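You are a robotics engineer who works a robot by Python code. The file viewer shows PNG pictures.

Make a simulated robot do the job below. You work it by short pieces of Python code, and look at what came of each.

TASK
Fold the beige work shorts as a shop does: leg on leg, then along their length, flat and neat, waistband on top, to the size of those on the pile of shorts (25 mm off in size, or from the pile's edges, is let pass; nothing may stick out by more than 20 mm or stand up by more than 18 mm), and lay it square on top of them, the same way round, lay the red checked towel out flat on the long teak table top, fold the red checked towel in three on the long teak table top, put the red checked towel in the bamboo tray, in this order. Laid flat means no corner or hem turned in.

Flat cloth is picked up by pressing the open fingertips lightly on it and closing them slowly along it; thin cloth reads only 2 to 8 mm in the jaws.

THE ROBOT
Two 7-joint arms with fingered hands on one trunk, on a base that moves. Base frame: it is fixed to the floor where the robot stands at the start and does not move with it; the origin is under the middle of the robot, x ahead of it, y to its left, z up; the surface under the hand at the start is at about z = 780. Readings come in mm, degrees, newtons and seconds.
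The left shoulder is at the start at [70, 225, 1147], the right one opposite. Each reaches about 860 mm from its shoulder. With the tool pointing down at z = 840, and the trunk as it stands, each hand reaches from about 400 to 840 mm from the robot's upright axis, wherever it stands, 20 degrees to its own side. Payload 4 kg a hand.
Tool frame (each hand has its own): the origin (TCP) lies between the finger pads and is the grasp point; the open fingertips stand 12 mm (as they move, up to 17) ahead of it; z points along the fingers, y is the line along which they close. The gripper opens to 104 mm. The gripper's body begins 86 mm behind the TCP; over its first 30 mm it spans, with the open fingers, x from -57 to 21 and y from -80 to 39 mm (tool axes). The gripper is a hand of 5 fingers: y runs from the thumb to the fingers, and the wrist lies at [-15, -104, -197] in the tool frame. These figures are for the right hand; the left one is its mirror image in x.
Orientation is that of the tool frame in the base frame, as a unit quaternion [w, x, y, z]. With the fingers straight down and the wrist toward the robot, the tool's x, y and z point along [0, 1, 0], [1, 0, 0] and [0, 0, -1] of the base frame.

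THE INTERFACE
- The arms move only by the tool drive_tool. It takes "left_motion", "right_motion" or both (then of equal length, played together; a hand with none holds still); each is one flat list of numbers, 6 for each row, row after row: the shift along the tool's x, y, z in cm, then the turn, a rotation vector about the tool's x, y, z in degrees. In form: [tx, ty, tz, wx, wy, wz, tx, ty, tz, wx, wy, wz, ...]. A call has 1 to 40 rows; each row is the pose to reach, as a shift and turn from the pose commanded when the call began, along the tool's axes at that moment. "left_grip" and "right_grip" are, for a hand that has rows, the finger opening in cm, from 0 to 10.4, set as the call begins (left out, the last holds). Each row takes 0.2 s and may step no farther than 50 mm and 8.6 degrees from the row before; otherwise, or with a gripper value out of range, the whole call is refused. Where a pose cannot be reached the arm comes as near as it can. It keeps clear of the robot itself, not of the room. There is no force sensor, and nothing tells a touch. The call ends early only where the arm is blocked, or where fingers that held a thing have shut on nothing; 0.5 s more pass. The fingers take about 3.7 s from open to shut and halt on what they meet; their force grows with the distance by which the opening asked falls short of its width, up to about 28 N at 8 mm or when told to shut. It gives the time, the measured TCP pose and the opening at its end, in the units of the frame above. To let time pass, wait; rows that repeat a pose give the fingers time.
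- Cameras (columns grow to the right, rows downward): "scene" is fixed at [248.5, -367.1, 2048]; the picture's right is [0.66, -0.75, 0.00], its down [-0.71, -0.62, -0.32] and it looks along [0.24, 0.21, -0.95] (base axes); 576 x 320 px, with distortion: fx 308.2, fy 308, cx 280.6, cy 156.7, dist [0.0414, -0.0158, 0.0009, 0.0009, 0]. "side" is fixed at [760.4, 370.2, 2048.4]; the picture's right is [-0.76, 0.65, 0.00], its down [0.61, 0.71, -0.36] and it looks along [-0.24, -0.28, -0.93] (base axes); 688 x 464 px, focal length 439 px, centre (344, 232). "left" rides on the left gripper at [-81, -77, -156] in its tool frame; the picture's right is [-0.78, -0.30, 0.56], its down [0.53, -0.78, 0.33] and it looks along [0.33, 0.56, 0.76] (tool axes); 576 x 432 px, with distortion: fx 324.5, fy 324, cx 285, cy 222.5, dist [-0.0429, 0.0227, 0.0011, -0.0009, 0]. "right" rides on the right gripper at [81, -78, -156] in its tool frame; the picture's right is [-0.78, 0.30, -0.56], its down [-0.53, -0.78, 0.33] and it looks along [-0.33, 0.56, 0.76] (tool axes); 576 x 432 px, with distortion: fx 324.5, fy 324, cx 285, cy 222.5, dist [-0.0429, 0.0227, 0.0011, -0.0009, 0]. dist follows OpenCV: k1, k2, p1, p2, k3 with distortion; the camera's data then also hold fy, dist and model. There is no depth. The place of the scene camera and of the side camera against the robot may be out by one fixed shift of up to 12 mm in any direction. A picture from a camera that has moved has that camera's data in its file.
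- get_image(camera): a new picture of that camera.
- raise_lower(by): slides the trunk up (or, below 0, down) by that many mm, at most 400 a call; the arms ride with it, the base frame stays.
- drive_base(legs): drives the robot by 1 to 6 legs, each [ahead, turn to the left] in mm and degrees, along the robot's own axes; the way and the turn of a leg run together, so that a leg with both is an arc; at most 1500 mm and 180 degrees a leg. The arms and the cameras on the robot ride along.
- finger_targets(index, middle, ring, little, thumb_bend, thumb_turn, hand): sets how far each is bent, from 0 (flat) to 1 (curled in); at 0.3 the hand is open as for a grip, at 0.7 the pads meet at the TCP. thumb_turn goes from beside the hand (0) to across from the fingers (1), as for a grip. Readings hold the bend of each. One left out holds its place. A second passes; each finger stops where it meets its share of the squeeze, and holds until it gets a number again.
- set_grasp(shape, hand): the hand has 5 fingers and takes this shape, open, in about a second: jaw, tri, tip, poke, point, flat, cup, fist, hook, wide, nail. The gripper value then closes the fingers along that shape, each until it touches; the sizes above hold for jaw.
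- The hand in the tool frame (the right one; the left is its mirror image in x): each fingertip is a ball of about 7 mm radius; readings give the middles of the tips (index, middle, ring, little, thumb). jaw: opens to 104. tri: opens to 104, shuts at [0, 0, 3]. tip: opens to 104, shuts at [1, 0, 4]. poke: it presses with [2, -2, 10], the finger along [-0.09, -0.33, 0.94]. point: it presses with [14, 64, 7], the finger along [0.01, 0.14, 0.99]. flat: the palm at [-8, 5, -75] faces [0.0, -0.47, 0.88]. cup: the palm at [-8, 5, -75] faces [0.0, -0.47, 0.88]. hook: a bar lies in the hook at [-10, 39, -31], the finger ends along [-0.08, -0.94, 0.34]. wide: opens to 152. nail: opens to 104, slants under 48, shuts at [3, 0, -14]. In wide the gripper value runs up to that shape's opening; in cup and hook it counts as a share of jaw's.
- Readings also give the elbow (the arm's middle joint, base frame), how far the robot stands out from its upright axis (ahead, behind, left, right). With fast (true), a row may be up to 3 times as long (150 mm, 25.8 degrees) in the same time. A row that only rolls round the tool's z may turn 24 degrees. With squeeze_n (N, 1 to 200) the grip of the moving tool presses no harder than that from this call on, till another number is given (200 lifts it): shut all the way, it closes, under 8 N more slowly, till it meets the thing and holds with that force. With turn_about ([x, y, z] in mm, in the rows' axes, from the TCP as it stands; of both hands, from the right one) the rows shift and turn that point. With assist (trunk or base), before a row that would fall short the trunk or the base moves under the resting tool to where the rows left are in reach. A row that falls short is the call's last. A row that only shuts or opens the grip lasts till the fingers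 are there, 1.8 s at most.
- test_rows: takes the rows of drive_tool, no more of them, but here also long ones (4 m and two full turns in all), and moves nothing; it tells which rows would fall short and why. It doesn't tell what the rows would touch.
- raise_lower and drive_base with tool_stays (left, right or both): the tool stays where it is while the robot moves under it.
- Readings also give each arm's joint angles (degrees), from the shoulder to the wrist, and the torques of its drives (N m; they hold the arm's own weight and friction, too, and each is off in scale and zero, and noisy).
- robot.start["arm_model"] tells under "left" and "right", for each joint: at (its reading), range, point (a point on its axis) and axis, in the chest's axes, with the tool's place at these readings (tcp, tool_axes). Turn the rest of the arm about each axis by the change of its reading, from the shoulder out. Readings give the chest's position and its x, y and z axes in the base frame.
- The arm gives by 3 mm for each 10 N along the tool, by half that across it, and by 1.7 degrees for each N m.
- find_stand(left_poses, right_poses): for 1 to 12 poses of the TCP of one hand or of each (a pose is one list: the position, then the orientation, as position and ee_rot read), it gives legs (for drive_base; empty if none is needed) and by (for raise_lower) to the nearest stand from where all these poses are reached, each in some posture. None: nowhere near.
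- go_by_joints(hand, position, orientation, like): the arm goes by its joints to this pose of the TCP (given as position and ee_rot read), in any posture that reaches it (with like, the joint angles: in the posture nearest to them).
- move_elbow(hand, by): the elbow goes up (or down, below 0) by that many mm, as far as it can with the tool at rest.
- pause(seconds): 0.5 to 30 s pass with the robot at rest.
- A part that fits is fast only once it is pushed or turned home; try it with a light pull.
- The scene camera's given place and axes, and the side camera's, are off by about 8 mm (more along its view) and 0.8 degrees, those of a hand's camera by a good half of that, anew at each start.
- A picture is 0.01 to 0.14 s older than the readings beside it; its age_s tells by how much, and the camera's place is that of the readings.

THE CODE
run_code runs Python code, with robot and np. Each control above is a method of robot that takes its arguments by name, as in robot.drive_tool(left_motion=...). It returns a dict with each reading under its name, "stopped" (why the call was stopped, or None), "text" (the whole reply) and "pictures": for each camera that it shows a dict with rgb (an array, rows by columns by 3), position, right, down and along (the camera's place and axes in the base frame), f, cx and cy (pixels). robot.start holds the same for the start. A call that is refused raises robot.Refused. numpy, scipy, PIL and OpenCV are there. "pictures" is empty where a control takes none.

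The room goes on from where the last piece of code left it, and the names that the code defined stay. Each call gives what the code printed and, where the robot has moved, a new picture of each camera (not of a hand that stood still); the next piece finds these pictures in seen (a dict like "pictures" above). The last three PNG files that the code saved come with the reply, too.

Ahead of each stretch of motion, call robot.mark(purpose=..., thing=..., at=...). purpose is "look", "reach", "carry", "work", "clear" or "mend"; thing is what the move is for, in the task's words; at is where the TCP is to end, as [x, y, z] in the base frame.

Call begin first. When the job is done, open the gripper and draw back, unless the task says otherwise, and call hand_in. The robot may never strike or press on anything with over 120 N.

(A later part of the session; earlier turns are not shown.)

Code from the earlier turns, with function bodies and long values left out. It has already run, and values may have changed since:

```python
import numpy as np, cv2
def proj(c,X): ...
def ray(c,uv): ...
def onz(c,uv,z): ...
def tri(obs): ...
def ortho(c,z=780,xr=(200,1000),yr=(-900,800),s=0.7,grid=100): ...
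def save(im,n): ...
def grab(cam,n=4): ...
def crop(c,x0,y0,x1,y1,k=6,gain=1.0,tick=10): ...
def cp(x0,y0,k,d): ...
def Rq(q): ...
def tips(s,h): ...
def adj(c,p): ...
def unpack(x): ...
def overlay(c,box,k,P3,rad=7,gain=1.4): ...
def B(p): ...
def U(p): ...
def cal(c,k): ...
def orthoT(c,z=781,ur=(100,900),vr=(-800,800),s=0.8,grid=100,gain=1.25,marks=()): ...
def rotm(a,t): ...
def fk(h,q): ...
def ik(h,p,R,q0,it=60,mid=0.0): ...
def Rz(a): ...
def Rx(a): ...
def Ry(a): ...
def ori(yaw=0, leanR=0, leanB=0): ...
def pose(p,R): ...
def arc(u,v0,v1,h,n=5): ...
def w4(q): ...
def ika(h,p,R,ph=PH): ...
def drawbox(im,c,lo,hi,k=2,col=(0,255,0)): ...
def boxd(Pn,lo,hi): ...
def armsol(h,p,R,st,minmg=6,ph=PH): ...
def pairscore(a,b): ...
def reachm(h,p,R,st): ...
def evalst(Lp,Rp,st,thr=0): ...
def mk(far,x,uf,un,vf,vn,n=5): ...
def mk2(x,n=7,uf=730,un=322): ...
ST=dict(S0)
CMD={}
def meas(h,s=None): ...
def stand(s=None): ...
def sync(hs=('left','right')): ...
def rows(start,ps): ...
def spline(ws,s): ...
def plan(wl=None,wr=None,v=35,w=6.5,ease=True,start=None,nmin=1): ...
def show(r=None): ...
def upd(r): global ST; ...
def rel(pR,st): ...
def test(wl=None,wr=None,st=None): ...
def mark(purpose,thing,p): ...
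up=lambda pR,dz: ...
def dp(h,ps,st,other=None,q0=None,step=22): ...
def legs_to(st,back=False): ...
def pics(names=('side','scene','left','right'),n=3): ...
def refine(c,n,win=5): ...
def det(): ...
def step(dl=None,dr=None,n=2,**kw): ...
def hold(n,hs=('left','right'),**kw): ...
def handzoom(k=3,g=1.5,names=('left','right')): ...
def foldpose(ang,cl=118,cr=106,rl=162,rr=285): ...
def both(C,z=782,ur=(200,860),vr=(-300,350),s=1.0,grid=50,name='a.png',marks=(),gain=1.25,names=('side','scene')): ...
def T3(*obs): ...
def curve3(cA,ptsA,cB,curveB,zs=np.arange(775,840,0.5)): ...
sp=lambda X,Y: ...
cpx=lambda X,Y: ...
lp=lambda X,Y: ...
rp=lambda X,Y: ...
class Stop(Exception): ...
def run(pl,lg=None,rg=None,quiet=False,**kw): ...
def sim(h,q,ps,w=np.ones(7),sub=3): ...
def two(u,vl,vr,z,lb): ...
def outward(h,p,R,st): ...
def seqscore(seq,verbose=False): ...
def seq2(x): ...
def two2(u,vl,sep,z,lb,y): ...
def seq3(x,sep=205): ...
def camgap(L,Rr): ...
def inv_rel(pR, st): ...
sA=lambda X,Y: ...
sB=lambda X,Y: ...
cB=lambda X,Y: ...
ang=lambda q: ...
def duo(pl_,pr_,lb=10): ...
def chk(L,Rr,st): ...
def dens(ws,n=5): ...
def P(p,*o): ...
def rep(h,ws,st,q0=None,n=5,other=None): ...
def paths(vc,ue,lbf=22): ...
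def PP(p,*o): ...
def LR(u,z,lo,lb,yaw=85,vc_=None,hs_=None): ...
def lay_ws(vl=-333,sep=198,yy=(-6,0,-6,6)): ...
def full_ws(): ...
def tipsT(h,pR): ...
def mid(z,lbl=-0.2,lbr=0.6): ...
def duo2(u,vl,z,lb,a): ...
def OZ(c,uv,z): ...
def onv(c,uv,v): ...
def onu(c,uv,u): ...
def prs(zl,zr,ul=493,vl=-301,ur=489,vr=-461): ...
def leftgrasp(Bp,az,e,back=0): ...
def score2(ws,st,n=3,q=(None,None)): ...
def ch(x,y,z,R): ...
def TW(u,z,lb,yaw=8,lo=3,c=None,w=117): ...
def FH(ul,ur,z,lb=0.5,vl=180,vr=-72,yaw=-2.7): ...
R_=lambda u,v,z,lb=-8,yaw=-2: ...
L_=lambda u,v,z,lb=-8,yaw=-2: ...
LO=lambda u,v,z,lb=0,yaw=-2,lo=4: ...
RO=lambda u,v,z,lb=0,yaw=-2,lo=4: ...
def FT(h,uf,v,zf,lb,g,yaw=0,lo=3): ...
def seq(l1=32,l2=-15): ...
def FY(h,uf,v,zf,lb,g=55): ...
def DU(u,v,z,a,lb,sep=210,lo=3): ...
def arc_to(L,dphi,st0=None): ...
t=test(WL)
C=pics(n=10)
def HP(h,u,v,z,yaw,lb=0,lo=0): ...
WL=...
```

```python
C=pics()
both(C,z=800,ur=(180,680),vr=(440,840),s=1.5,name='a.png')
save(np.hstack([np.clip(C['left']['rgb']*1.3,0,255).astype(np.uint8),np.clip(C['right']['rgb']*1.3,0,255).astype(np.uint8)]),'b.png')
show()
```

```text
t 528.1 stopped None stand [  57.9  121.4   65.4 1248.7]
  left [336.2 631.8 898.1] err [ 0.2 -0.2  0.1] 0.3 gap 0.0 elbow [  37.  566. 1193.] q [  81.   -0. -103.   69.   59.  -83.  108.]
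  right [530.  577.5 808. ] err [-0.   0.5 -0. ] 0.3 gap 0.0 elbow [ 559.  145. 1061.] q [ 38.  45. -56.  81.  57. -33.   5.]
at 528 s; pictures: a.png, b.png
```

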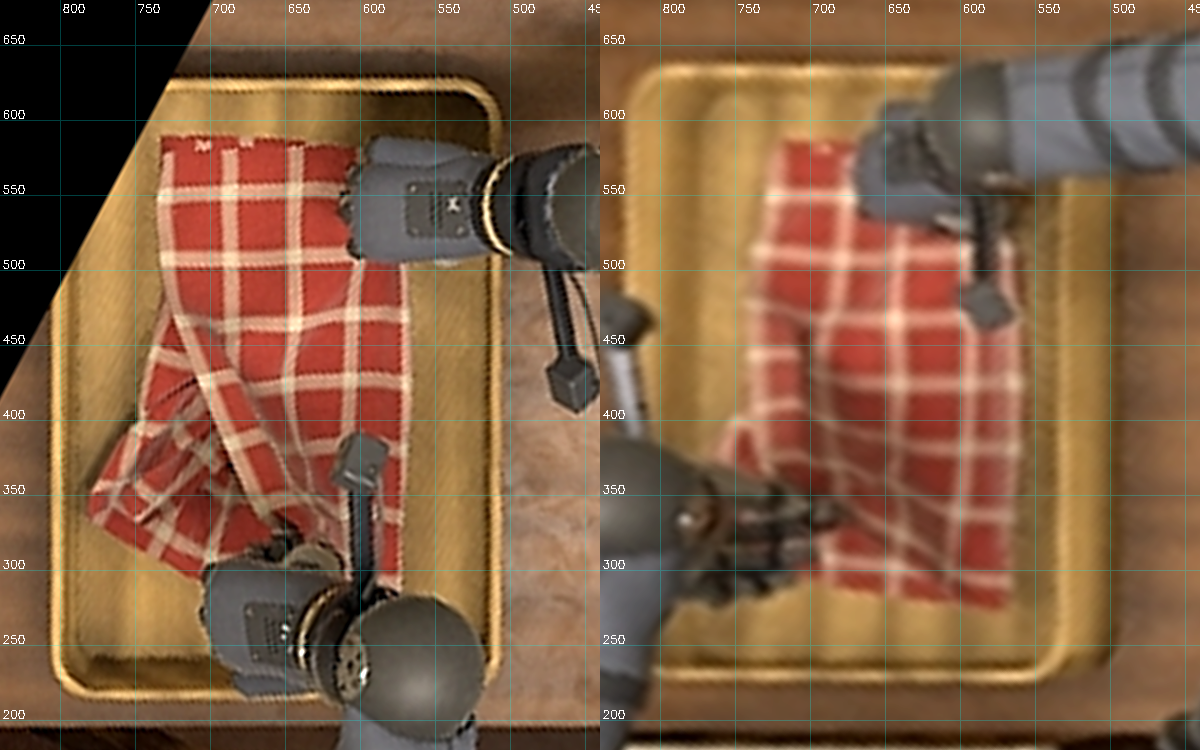

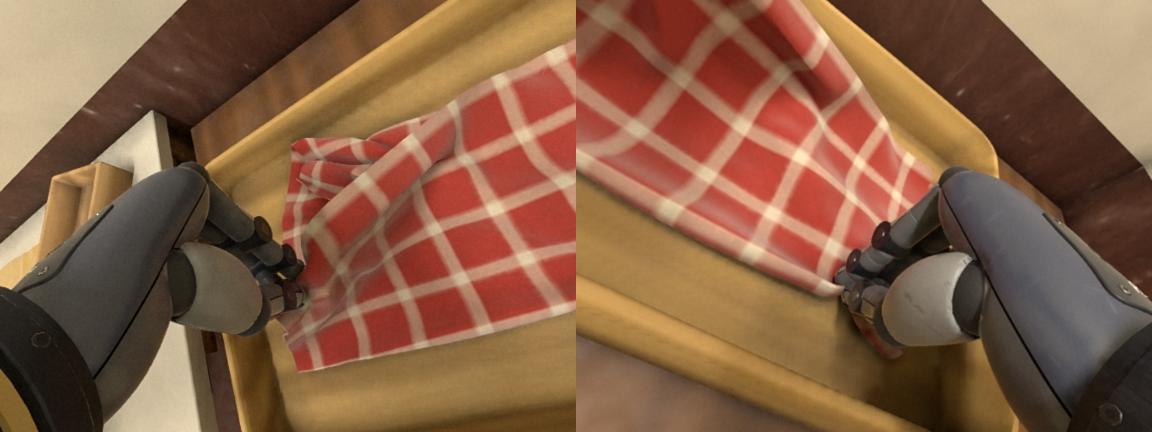

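```python
wl=[HP('left',350,585,915,100,-3,7),HP('left',366,535,895,95,6,15),HP('left',378,497,857,90,10,20)]
t=test(wl)
if 'short' not in t:
    mark('mend','red checked towel',wl[-1][0])
    run(plan(wl,v=22,w=5))
C=pics()
both(C,z=800,ur=(180,680),vr=(440,840),s=1.5,name='a.png')
save(np.hstack([np.clip(C['left']['rgb']*1.3,0,255).astype(np.uint8),np.clip(C['right']['rgb']*1.3,0,255).astype(np.uint8)]),'b.png')
```

```text
every row is in reach
left fingertips at the last pose, as now bent (base frame): [[490.0, 397.0, 856.0], [474.0, 402.0, 849.0], [457.0, 405.0, 848.0], [439.0, 410.0, 854.0], [480.0, 388.0, 852.0]]
t 530.5 stopped None stand [  57.9  121.3   65.4 1248.4]
  left [377.8 497.  857.2] err [-0.2  0.   0.2] 0.1 gap 0.0 elbow [  39.  522. 1088.] q [  62.   -4. -105.   90.   13.  -93.  134.]
  right [529.9 577.3 807.9] err [-0.1  0.3 -0.1] 0.3 gap 0.0 elbow [ 559.  145. 1061.] q [ 38.  45. -56.  81.  57. -33.   5.]
at 531 s; pictures: scene, left, side, a.png, b.png
```

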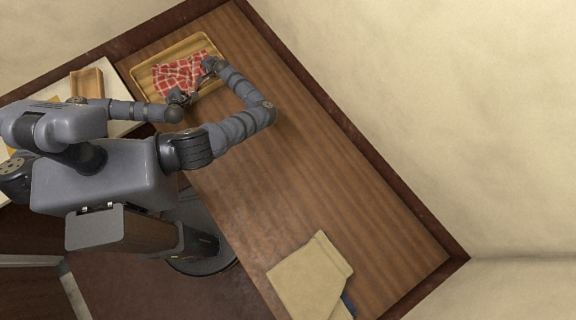

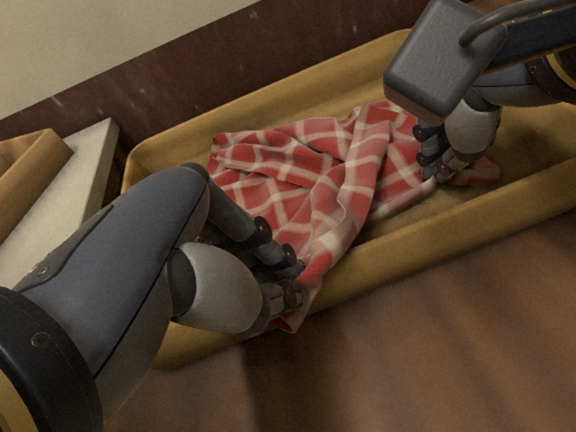

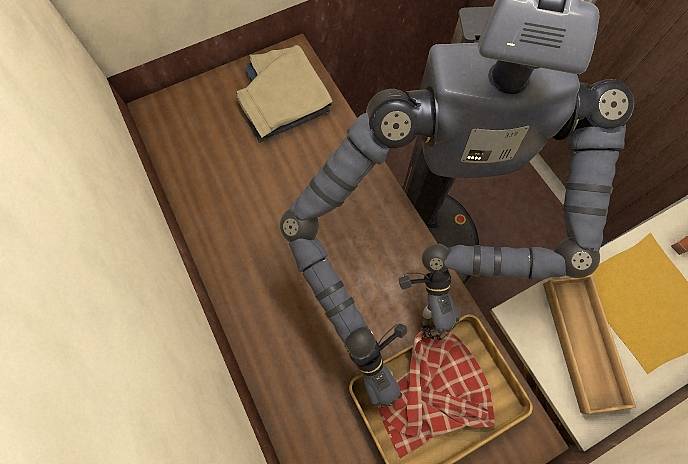

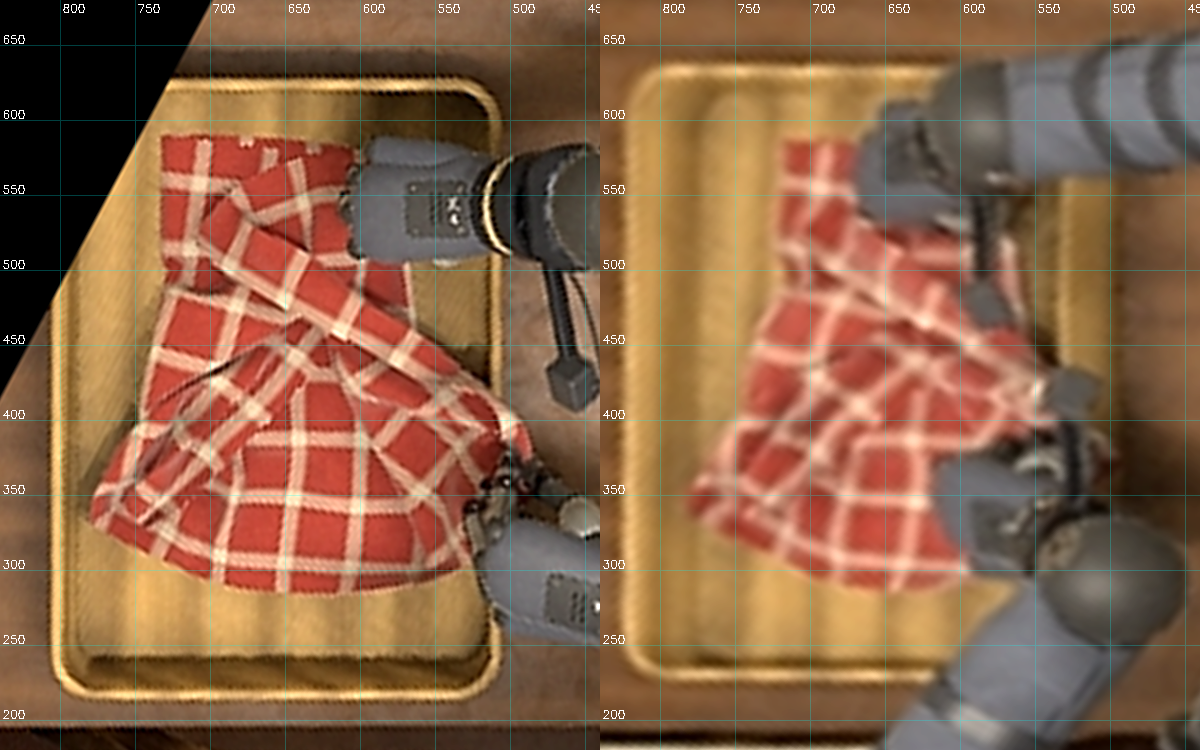

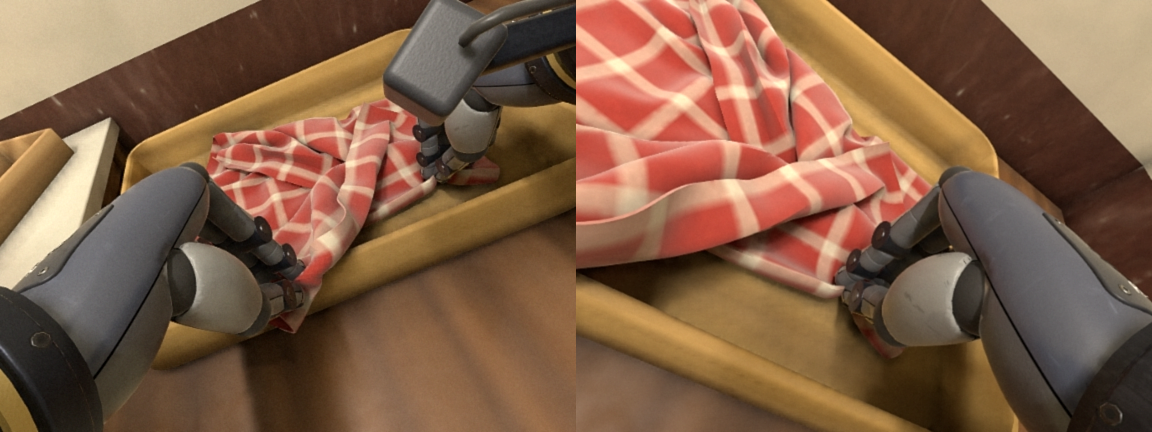

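```python
save(crop(C['left'],190,90,450,340,4,1.5),'a.png')
save(crop(C['right'],0,0,370,310,3,1.0),'b.png')
save(crop(C['side'],370,320,510,464,7,1.2),'c.png')
```

```text
at 531 s; pictures: a.png, b.png, c.png
```

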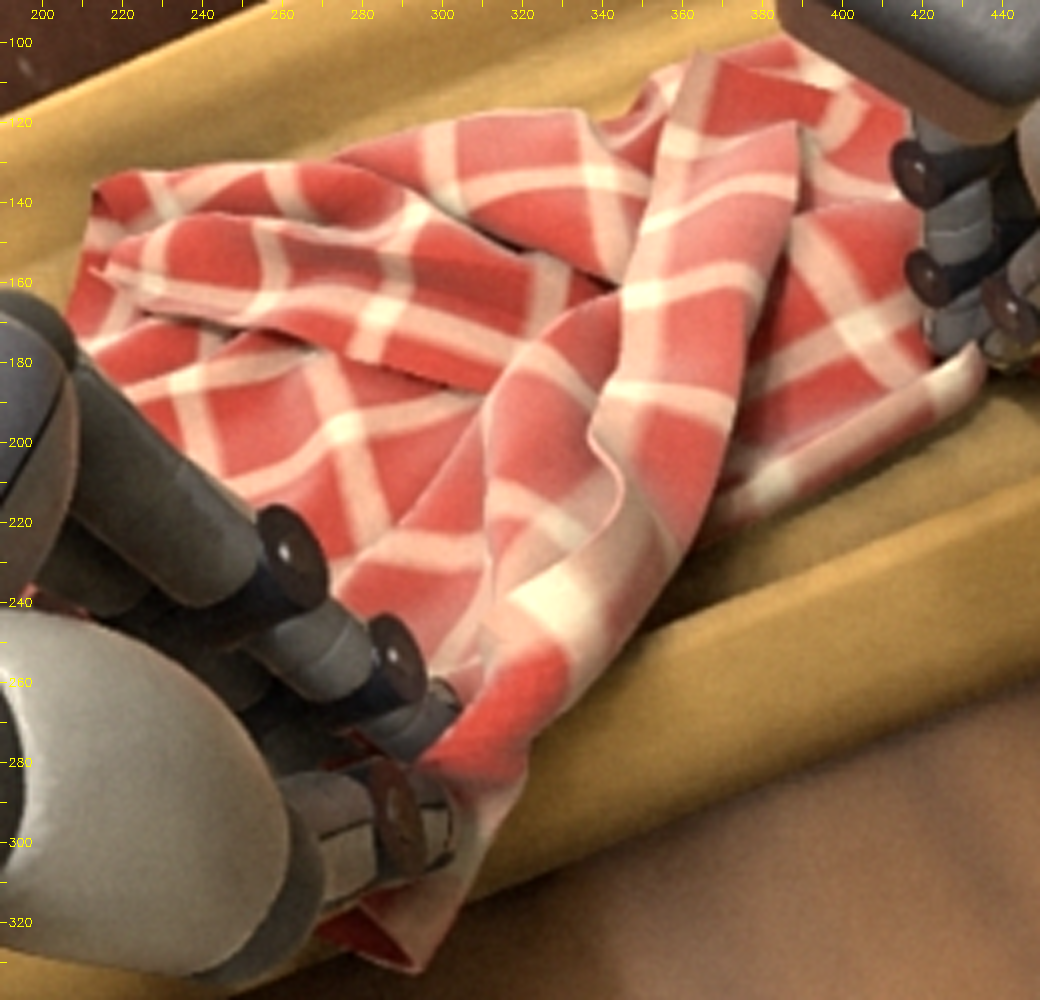

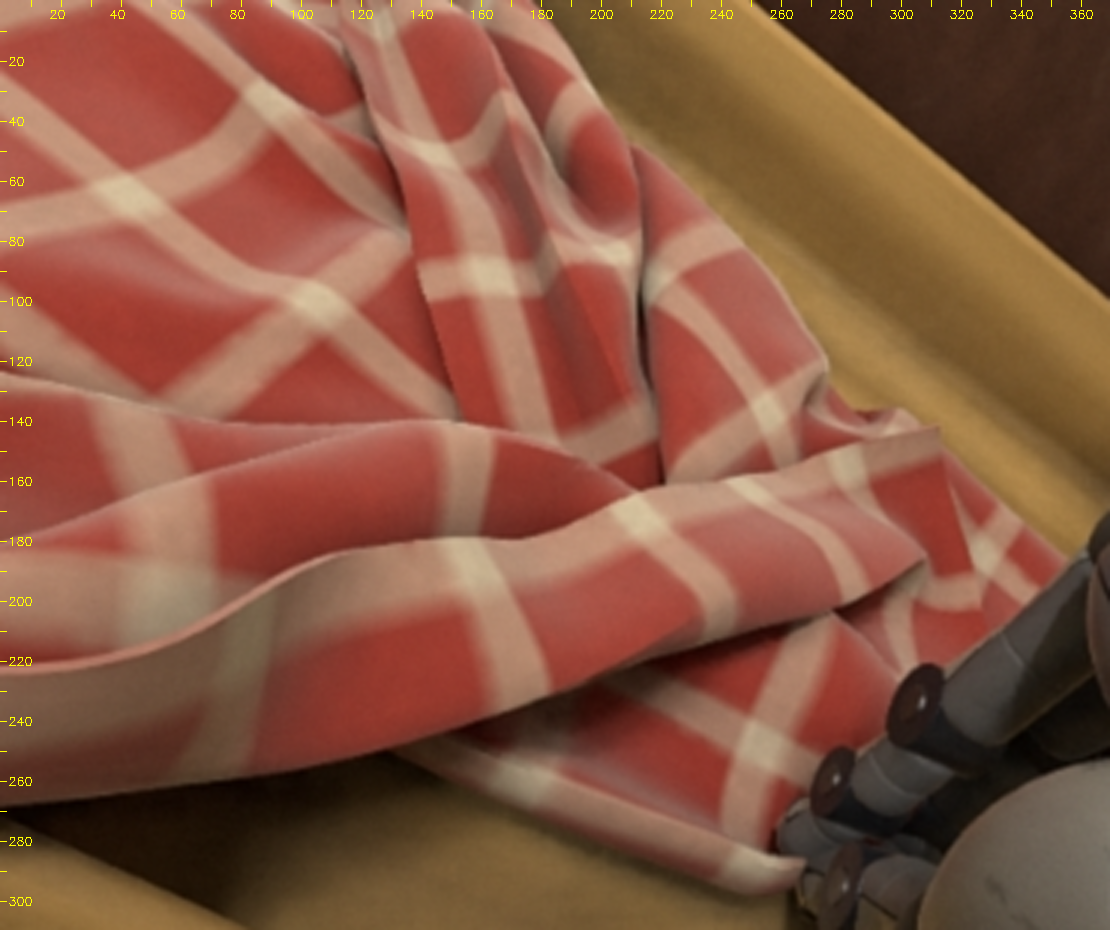

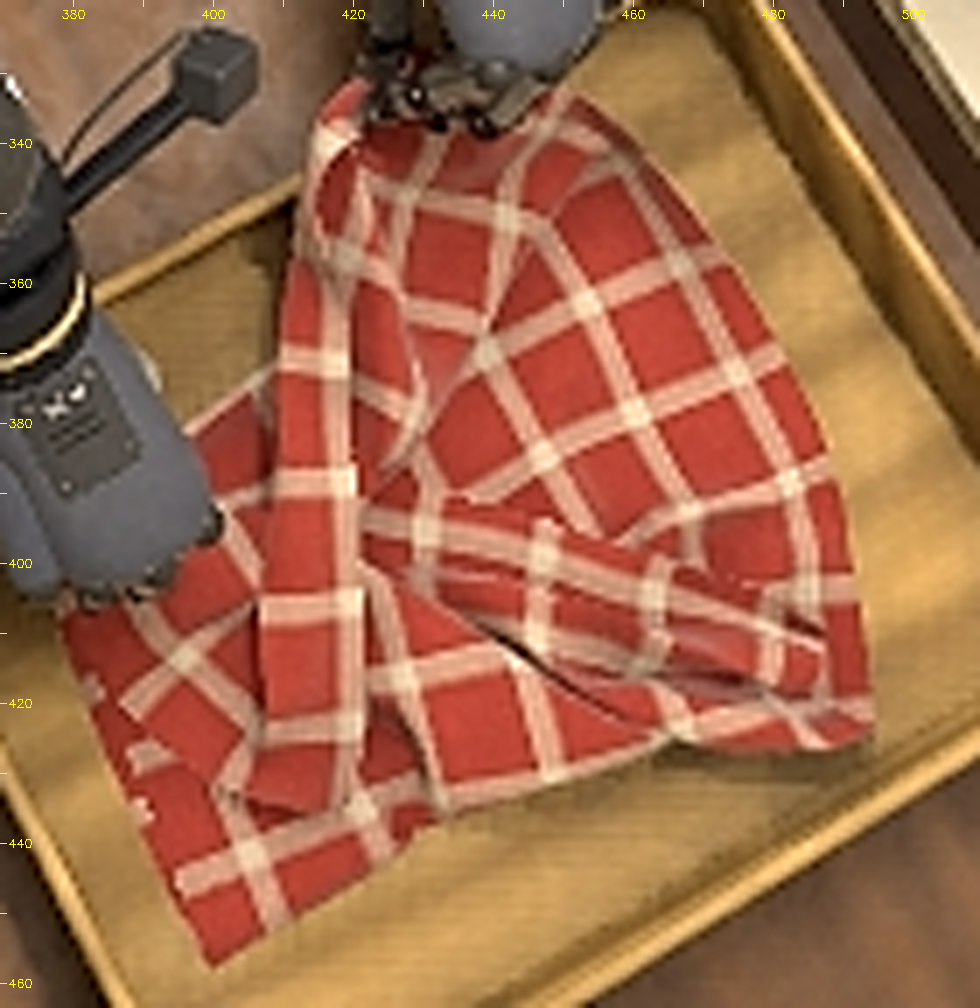

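```python
for ob in [((212,156),(487,412)),((311,187),(432,390)),((270,172),(457,397)),((213,137),(494,425)),((287,168),(447,399)),((294,332),(428,325))]:
    print(ob,end=' '); T3((C['left'],ob[0]),(C['side'],ob[1]))
print('3cam', T3((C['left'],(287,168)),(C['right'],(163,91))), T3((C['left'],(258,163)),(C['right'],(146,51))), T3((C['left'],(278,180)),(C['right'],(141,99))))
print(tipsT('left',CMD['left']).round(0))
print(ST.keys())
```

```text
((212, 156), (487, 412)) [330.3 747.6 799.7] [1.9, 1.9]
((311, 187), (432, 390)) [426.3 635.1 787.1] [2.5, 2.5]
((270, 172), (457, 397)) [385.2 679.4 794.5] [4.7, 4.7]
((213, 137), (494, 425)) [335.8 780.9 805.7] [0.2, 0.2]
((287, 168), (447, 399)) [408.  671.5 795.3] [1.0, 1.0]
((294, 332), (428, 325)) [361.6 482.  818.5] [7.4, 7.4]
[408.4 659.2 806.8] [1.9, 1.9]
[381.3 687.9 805.5] [0.8, 0.8]
[394.8 666.9 786.9] [0.8, 0.8]
3cam [408.4 659.2 806.8] [381.3 687.9 805.5] [394.8 666.9 786.9]
[[386. 499. 856.]
 [369. 500. 849.]
 [352. 499. 848.]
 [333. 499. 854.]
 [378. 488. 852.]]
dict_keys(['stopped', 'text', 'time', 'left_position', 'left_ee_rot', 'left_finger_gap', 'left_shape', 'left_bend', 'left_fingertips', 'left_joint angles', 'left_joint torques', 'left_elbow', 'right_position', 'right_ee_rot', 'right_finger_gap', 'right_shape', 'right_bend', 'right_fingertips', 'right_joint angles', 'right_joint torques', 'right_elbow', 'trunk travel left (down, up)', 'robot x, y, heading', 'stands out', 'chest position', 'chest axes', 'pictures', 'arm_model', "left joints allow a turn about the tool's z of", "right joints allow a turn about the tool's z of", 'stopped in row 5 (left hand)', 'right hand out of reach, approached as far as the arm can'])
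at 531 s; pictures: none, as the robot has not moved
```

```python
def shy(pR,d): return (pR[0]+pR[1]@np.array([0,d,0.]),pR[1])
P1=HP('left',375,489,850,90,10,20)
P2=shy(P1,-11)
P3=HP('left',366,490,900,88,10,16)
print(score2([(CMD['left'],CMD['right']),(P1,CMD['right']),(P2,CMD['right']),(P3,CMD['right'])],stand()))
t=test([P1,P2,P3])
if 'short' not in t:
    mark('mend','red checked towel',P1[0])
    run(plan([P1],v=8),quiet=True)
    run(plan([P2],v=3,ease=False),lg=30,quiet=True)
    mark('clear','red checked towel',P3[0])
    run(plan([P3],v=15))
C=pics()
both(C,z=800,ur=(180,680),vr=(440,840),s=1.5,name='a.png')
save(crop(C['left'],150,90,450,400,3,1.5),'b.png')
```

```text
(30, 58, 119)
every row is in reach
left fingertips at the last pose, as now bent (base frame): [[477.0, 393.0, 899.0], [461.0, 399.0, 893.0], [443.0, 402.0, 893.0], [426.0, 407.0, 900.0], [466.0, 384.0, 895.0]]
t 535.4 stopped None stand [  57.9  121.4   65.4 1248.5]
  left [365.6 490.7 900.4] err [-0.4  0.7  0.4] 0.3 gap 31.5 elbow [  20.  508. 1054.] q [  54.   -2.  -91.   97.    5. -102.  116.]
  right [530.1 577.5 808. ] err [ 0.1  0.5 -0. ] 0.3 gap 0.0 elbow [ 559.  145. 1061.] q [ 38.  45. -56.  81.  57. -33.   5.]
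at 535 s; pictures: scene, left, side, a.png, b.png
```

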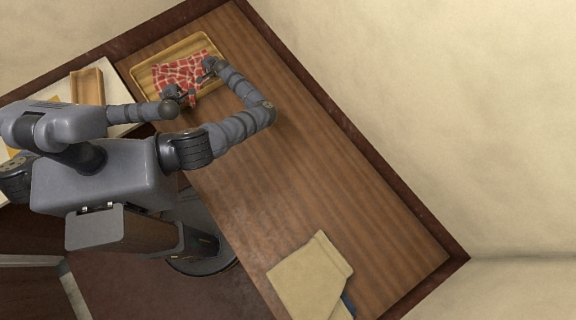

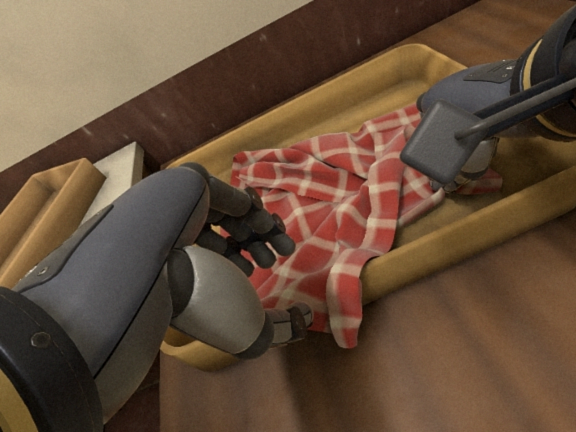

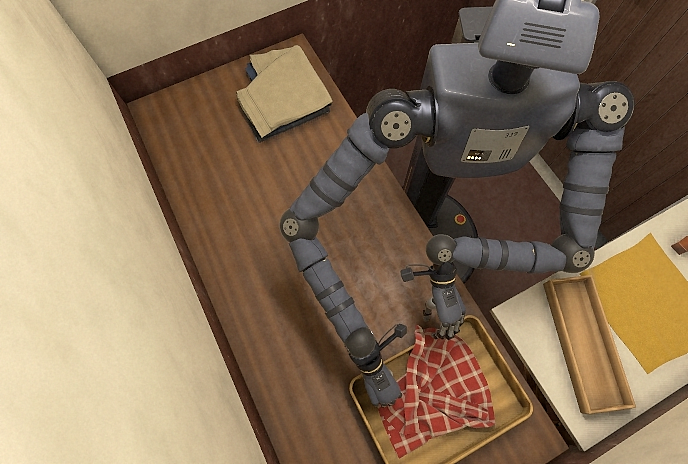

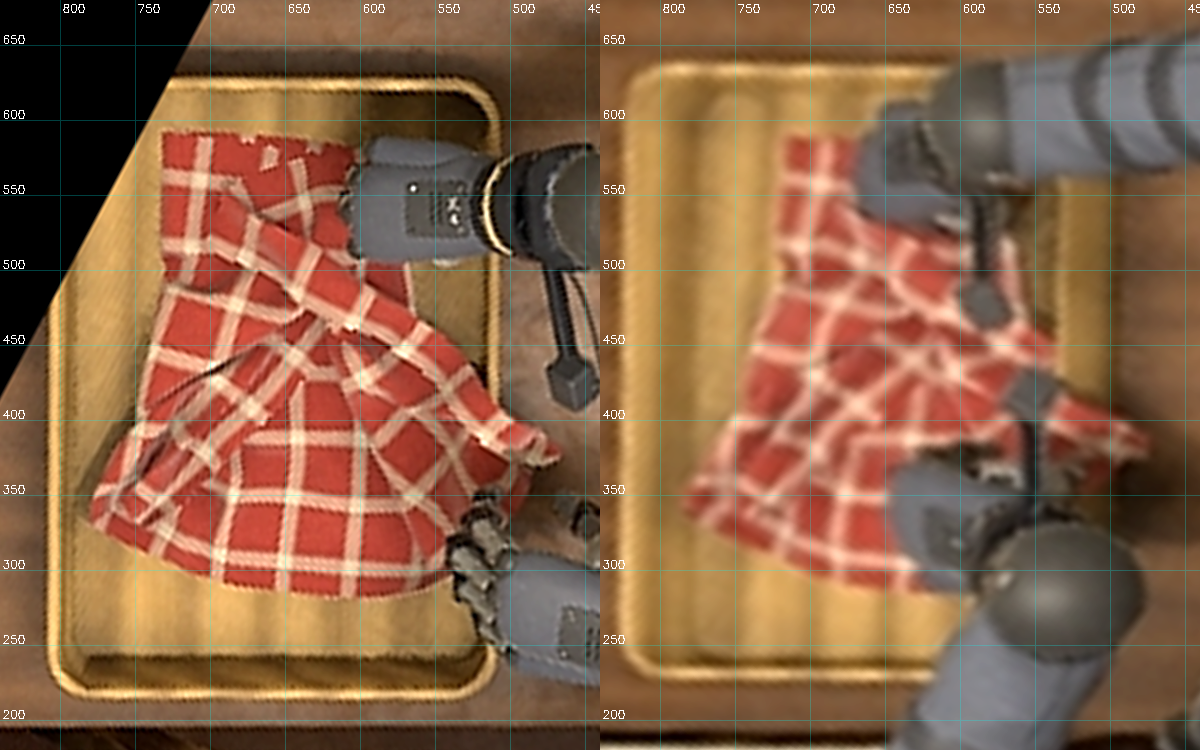

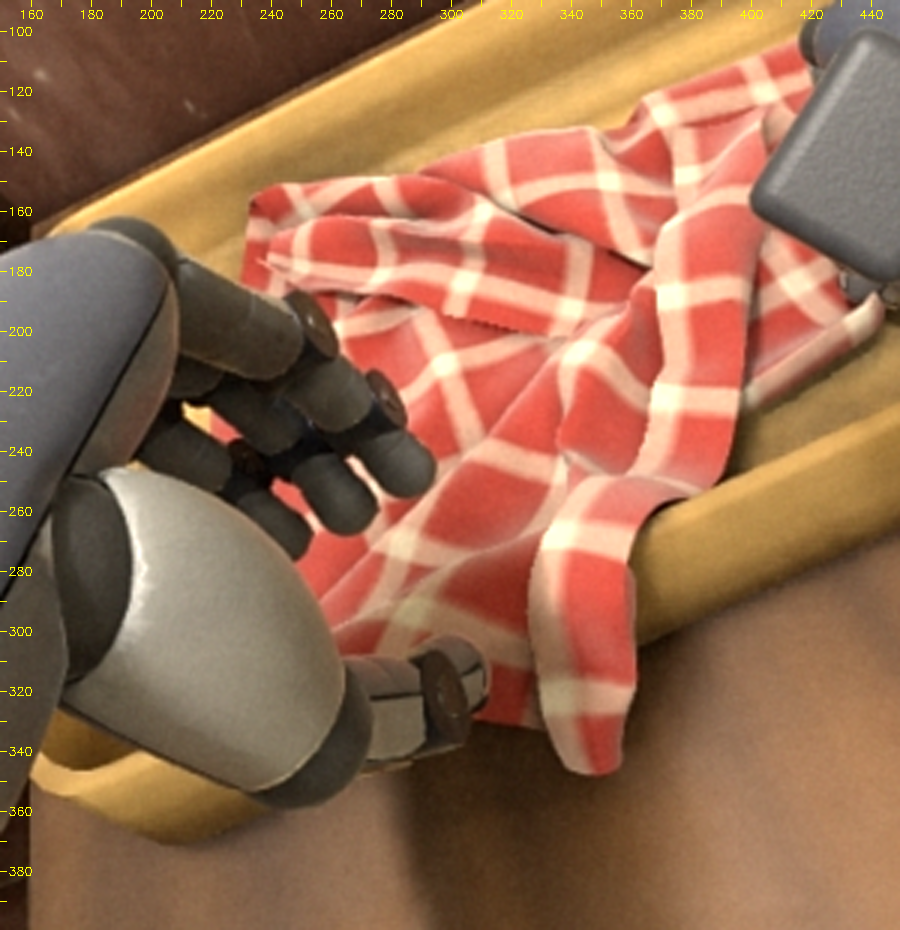

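```python
Rr=CMD['right']
for yaw,lb,lo in [(55,0,5),(55,10,5),(55,15,10),(65,10,5),(65,15,10),(75,10,8)]:
    ws=[CMD['left'],HP('left',350,610,900,(88+yaw)/2,lb,10),HP('left',336,728,852,yaw,lb,lo),HP('left',338,735,802,yaw,lb,lo),HP('left',310,690,830,yaw+10,lb,lo),HP('left',290,640,830,yaw+20,lb,lo),HP('left',285,588,808,90,5,5)]
    print(yaw,lb,lo,score2([(w,Rr) for w in ws],stand()),round(min(camgap(w,Rr) for w in ws)))
```

```text
55 0 5 (39, 57, 39) 107
55 10 5 (39, 57, 58) 107
55 15 10 (39, 57, 64) 107
65 10 5 (39, 57, 57) 107
65 15 10 (39, 57, 66) 107
75 10 8 (39, 57, 56) 107
at 535 s; pictures: none, as the robot has not moved
```

```python
wl=[HP('left',348,610,898,74,10,10),HP('left',333,722,846,58,10,6)]
t=test(wl)
if 'short' not in t:
    mark('mend','red checked towel',wl[-1][0])
    run(plan(wl),lg=38)
C1=C; C=pics()
save(crop(C['left'],170,130,450,390,4,1.5),'b.png')
save(crop(C['side'],420,370,520,450,9,1.2),'c.png')
print(tipsT('left',CMD['left']).round(0))
```

```text
every row is in reach
left fingertips at the last pose, as now bent (base frame): [[510.0, 638.0, 847.0], [498.0, 650.0, 846.0], [487.0, 661.0, 847.0], [476.0, 673.0, 858.0], [475.0, 611.0, 839.0]]
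t 537.6 stopped None stand [  57.8  121.5   65.4 1249.6]
  left [332.6 722.5 846.3] err [-0.4  0.5  0.3] 0.2 gap 37.8 elbow [ -62.  573. 1109.] q [ 64.  16. -92.  72.  23. -47.  77.]
  right [529.9 577.5 808.1] err [-0.1  0.5  0.1] 0.3 gap 0.0 elbow [ 559.  145. 1062.] q [ 38.  45. -56.  81.  57. -33.   5.]
[[352. 741. 847.]
 [338. 749. 847.]
 [324. 758. 848.]
 [310. 768. 859.]
 [319. 699. 838.]]
at 538 s; pictures: scene, left, side, b.png, c.png
```

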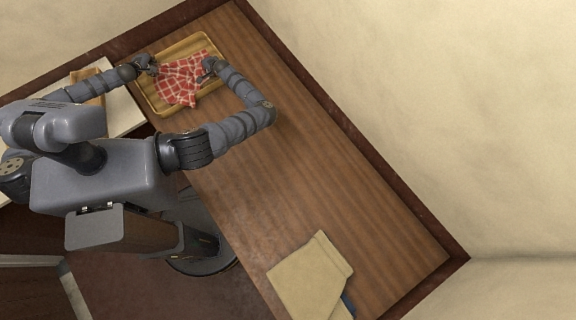

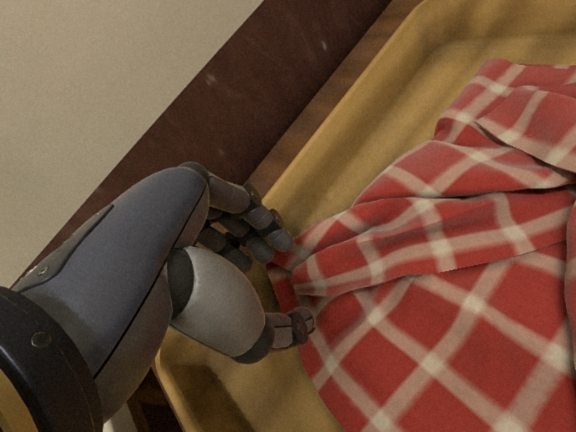

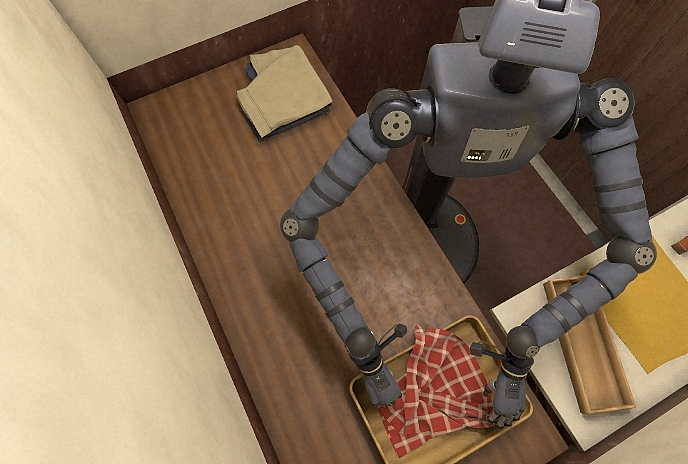

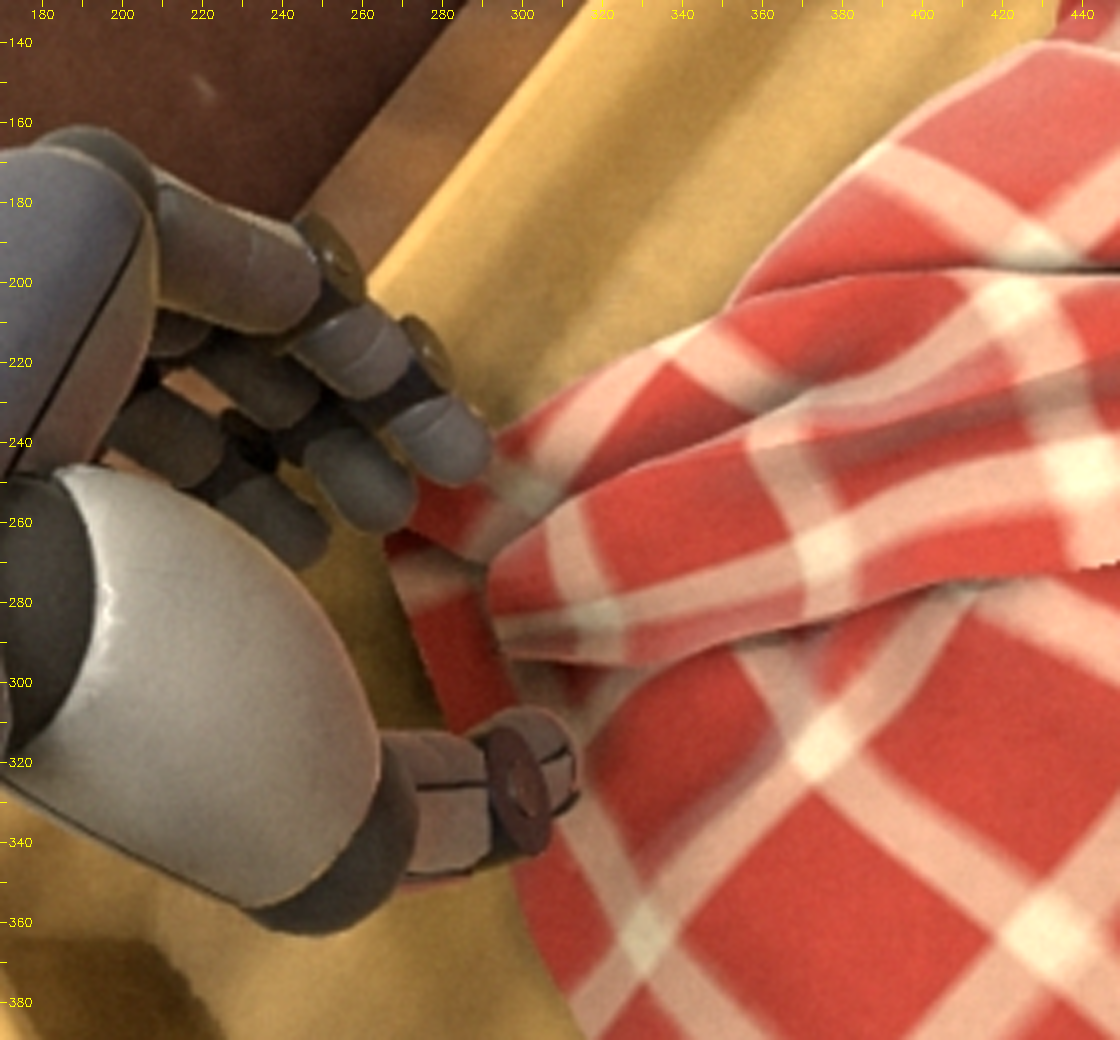

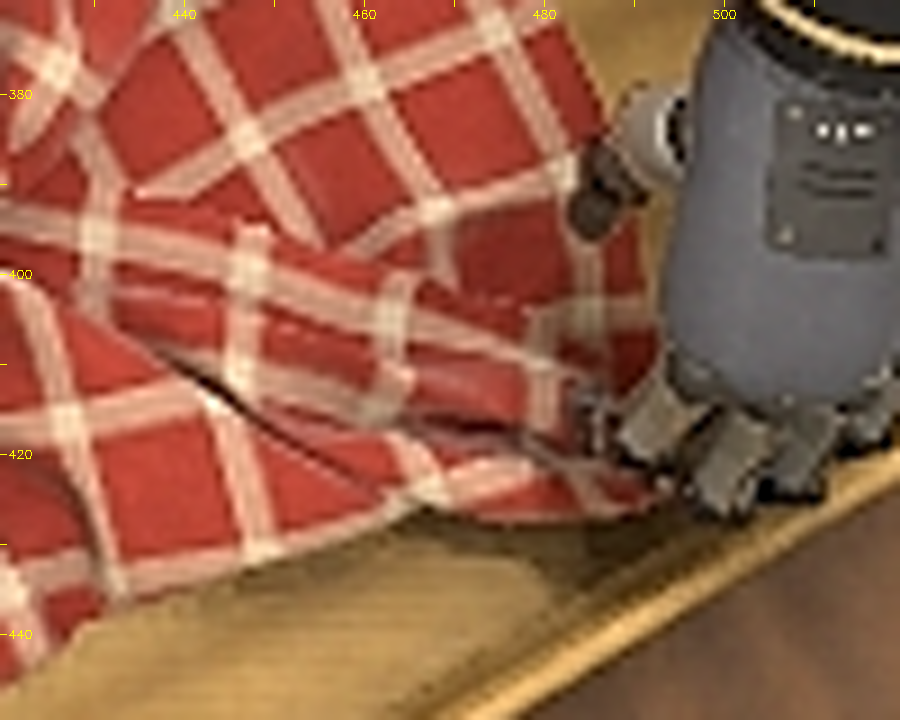

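```python
save(crop(C1['left'],220,140,330,215,9,1.5),'a.png')
save(crop(C['left'],255,220,400,330,7,1.7),'b.png')
for nm,a,b in [('tip',(295,294),(235,176)),('x1',(317,282),(249,181)),('x2',(376,268),(277,181)),('x3',(440,250),(305,182)),('ridge1',(309,255),(251,164)),('ridge2',(366,235),(276,163)),('far',(266,264),(233,157)),('edge1',(322,296),(250,184)),('mid',(374,316),(290,193))]:
    print(nm,end=' '); T3((C['left'],a),(C1['left'],b))
```

```text
tip [329.5 737.5 805.3] [0.0, 0.0]
x1 [344.2 738.3 788.4] [2.7, 2.7]
x2 [377.5 704.1 792.1] [0.4, 0.4]
x3 [407.6 673.  795.9] [1.4, 1.4]
ridge1 [357.  746.  806.2] [1.9, 1.9]
ridge2 [388.  710.7 814.4] [1.0, 1.0]
far [334.7 775.7 808.5] [0.4, 0.4]
edge1 [341.  730.6 786.7] [0.9, 0.9]
mid [368.6 707.  755.4] [17.2, 17.2]
at 538 s; pictures: a.png, b.png
```

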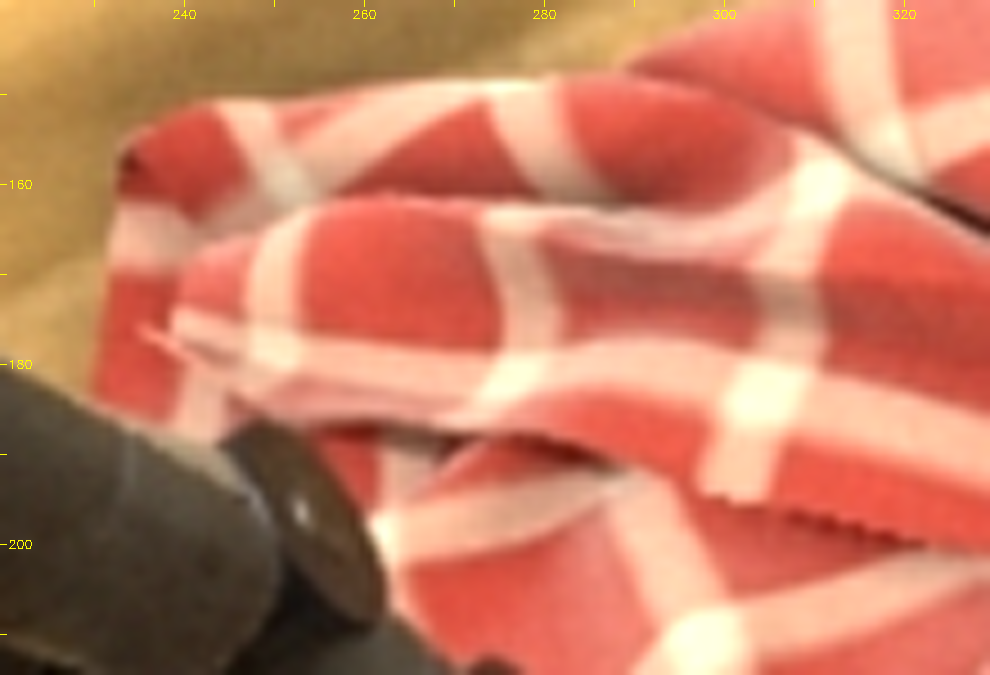

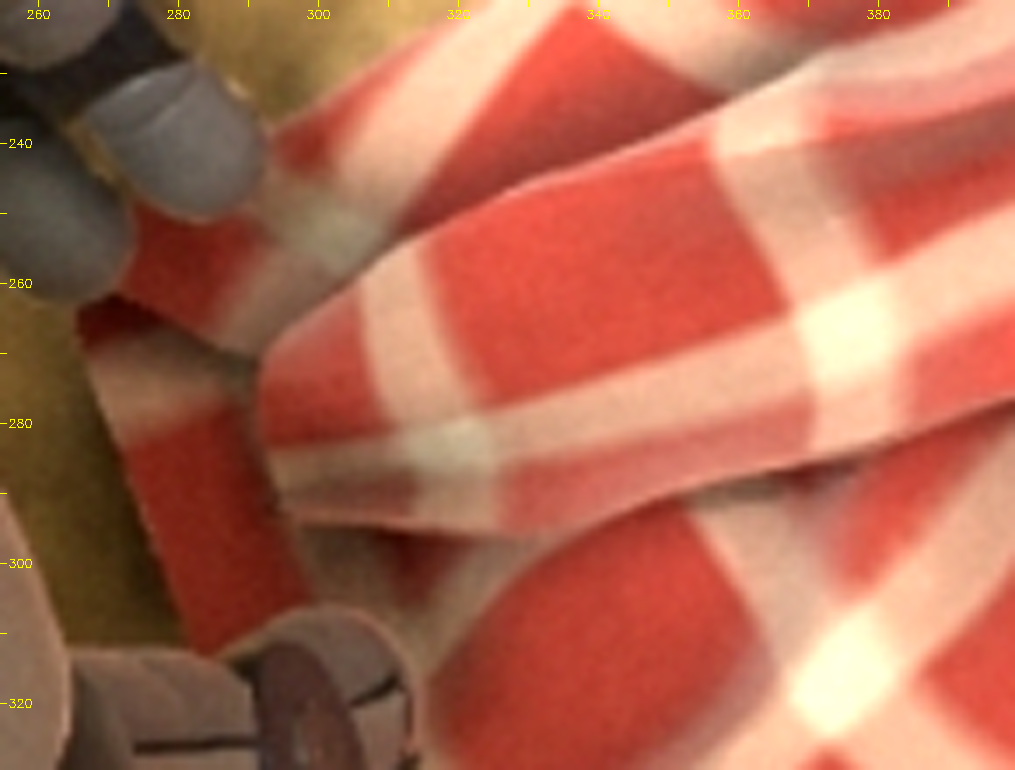

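```python
save(crop(C1['side'],450,378,505,433,16,1.2),'c.png')
for nm,a,b in [('tip',(295,294),(487,411.5)),('x1',(317,282),(480,409.5)),('x2',(376,268),(463.5,404.5)),('x3',(440,250),(447,399.5)),('ridge1',(309,255),(480,418)),('far',(266,264),(494,424.5)),('m1',(332,362),(482.5,388.5)),('m2',(374,316),(468,393)),('m3',(430,360),(460,378.5)),('m0',(312,305),(485,404.5)),('valley',(302,253),(485,421))]:
    print(nm,end=' '); T3((C['left'],a),(C1['side'],b))
```

```text
tip [329.3 748.  791.2] [0.0, 0.0]
x1 [345.3 733.8 797.9] [0.8, 0.8]
x2 [376.1 703.2 794.7] [0.8, 0.8]
x3 [407.2 673.1 793.4] [0.2, 0.2]
ridge1 [358.4 749.9 803.8] [0.8, 0.8]
far [334.4 780.4 803.4] [0.1, 0.1]
m1 [307.7 694.6 788.3] [1.3, 1.3]
m2 [348.6 685.7 792.8] [0.0, 0.0]
m3 [345.9 645.5 788.9] [0.5, 0.5]
m0 [327.9 729.3 794.7] [3.0, 3.0]
valley [354.1 760.2 802.7] [4.5, 4.5]
at 538 s; pictures: c.png
```

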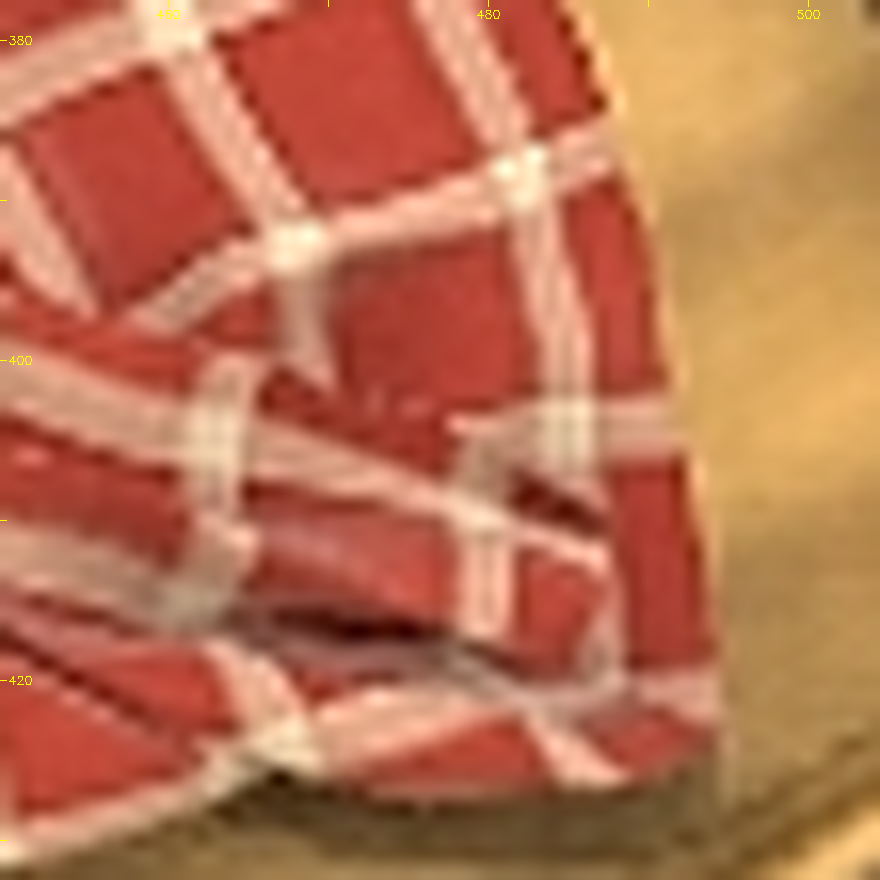

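```python
def FH(h,tp,g,yaw,lb=0,lo=3):
    R=HP(h,0,0,0,yaw,lb,lo)[1]; return (np.array(tp,float)-R@np.array([0,g/2+7,4.0]),R)
G0=FH('left',(343,742.5,803.5),28,51,4,3)
Gp=FH('left',(342,741,822),28,52,5,3)
print(G0[0],score2([(CMD['left'],Rr),(Gp,Rr),(G0,Rr)],stand()))
t=test([Gp,G0])
if 'short' not in t:
    mark('mend','red checked towel',G0[0])
    run(plan([Gp,G0],v=10,w=3),lg=28)
C2=C; C=pics()
save(crop(C['left'],220,190,400,360,6,1.7),'b.png')
print(tipsT('left',meas('left')).round(1))
```

```text
[329.5 726.1 806. ] (63, 91, 59)
every row is in reach
left fingertips at the last pose, as now bent (base frame): [[512.0, 642.0, 804.0], [502.0, 656.0, 805.0], [492.0, 668.0, 807.0], [483.0, 683.0, 818.0], [467.0, 615.0, 801.0]]
t 539.1 stopped None stand [  57.8  121.4   65.4 1249.5]
  left [329.5 726.1 805.7] err [ 0.  -0.1 -0.3] 0.3 gap 27.5 elbow [ -41.  569. 1112.] q [ 66.  12. -96.  60.  37. -39.  62.]
  right [530.  577.5 808.1] err [-0.   0.5  0.1] 0.3 gap 0.0 elbow [ 559.  145. 1062.] q [ 38.  45. -56.  80.  57. -33.   5.]
[[347.5 738.8 803.5]
 [334.3 749.  802.6]
 [321.7 759.  805.3]
 [310.5 772.3 816.9]
 [315.8 709.2 801.2]]
at 539 s; pictures: scene, left, side, b.png
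```

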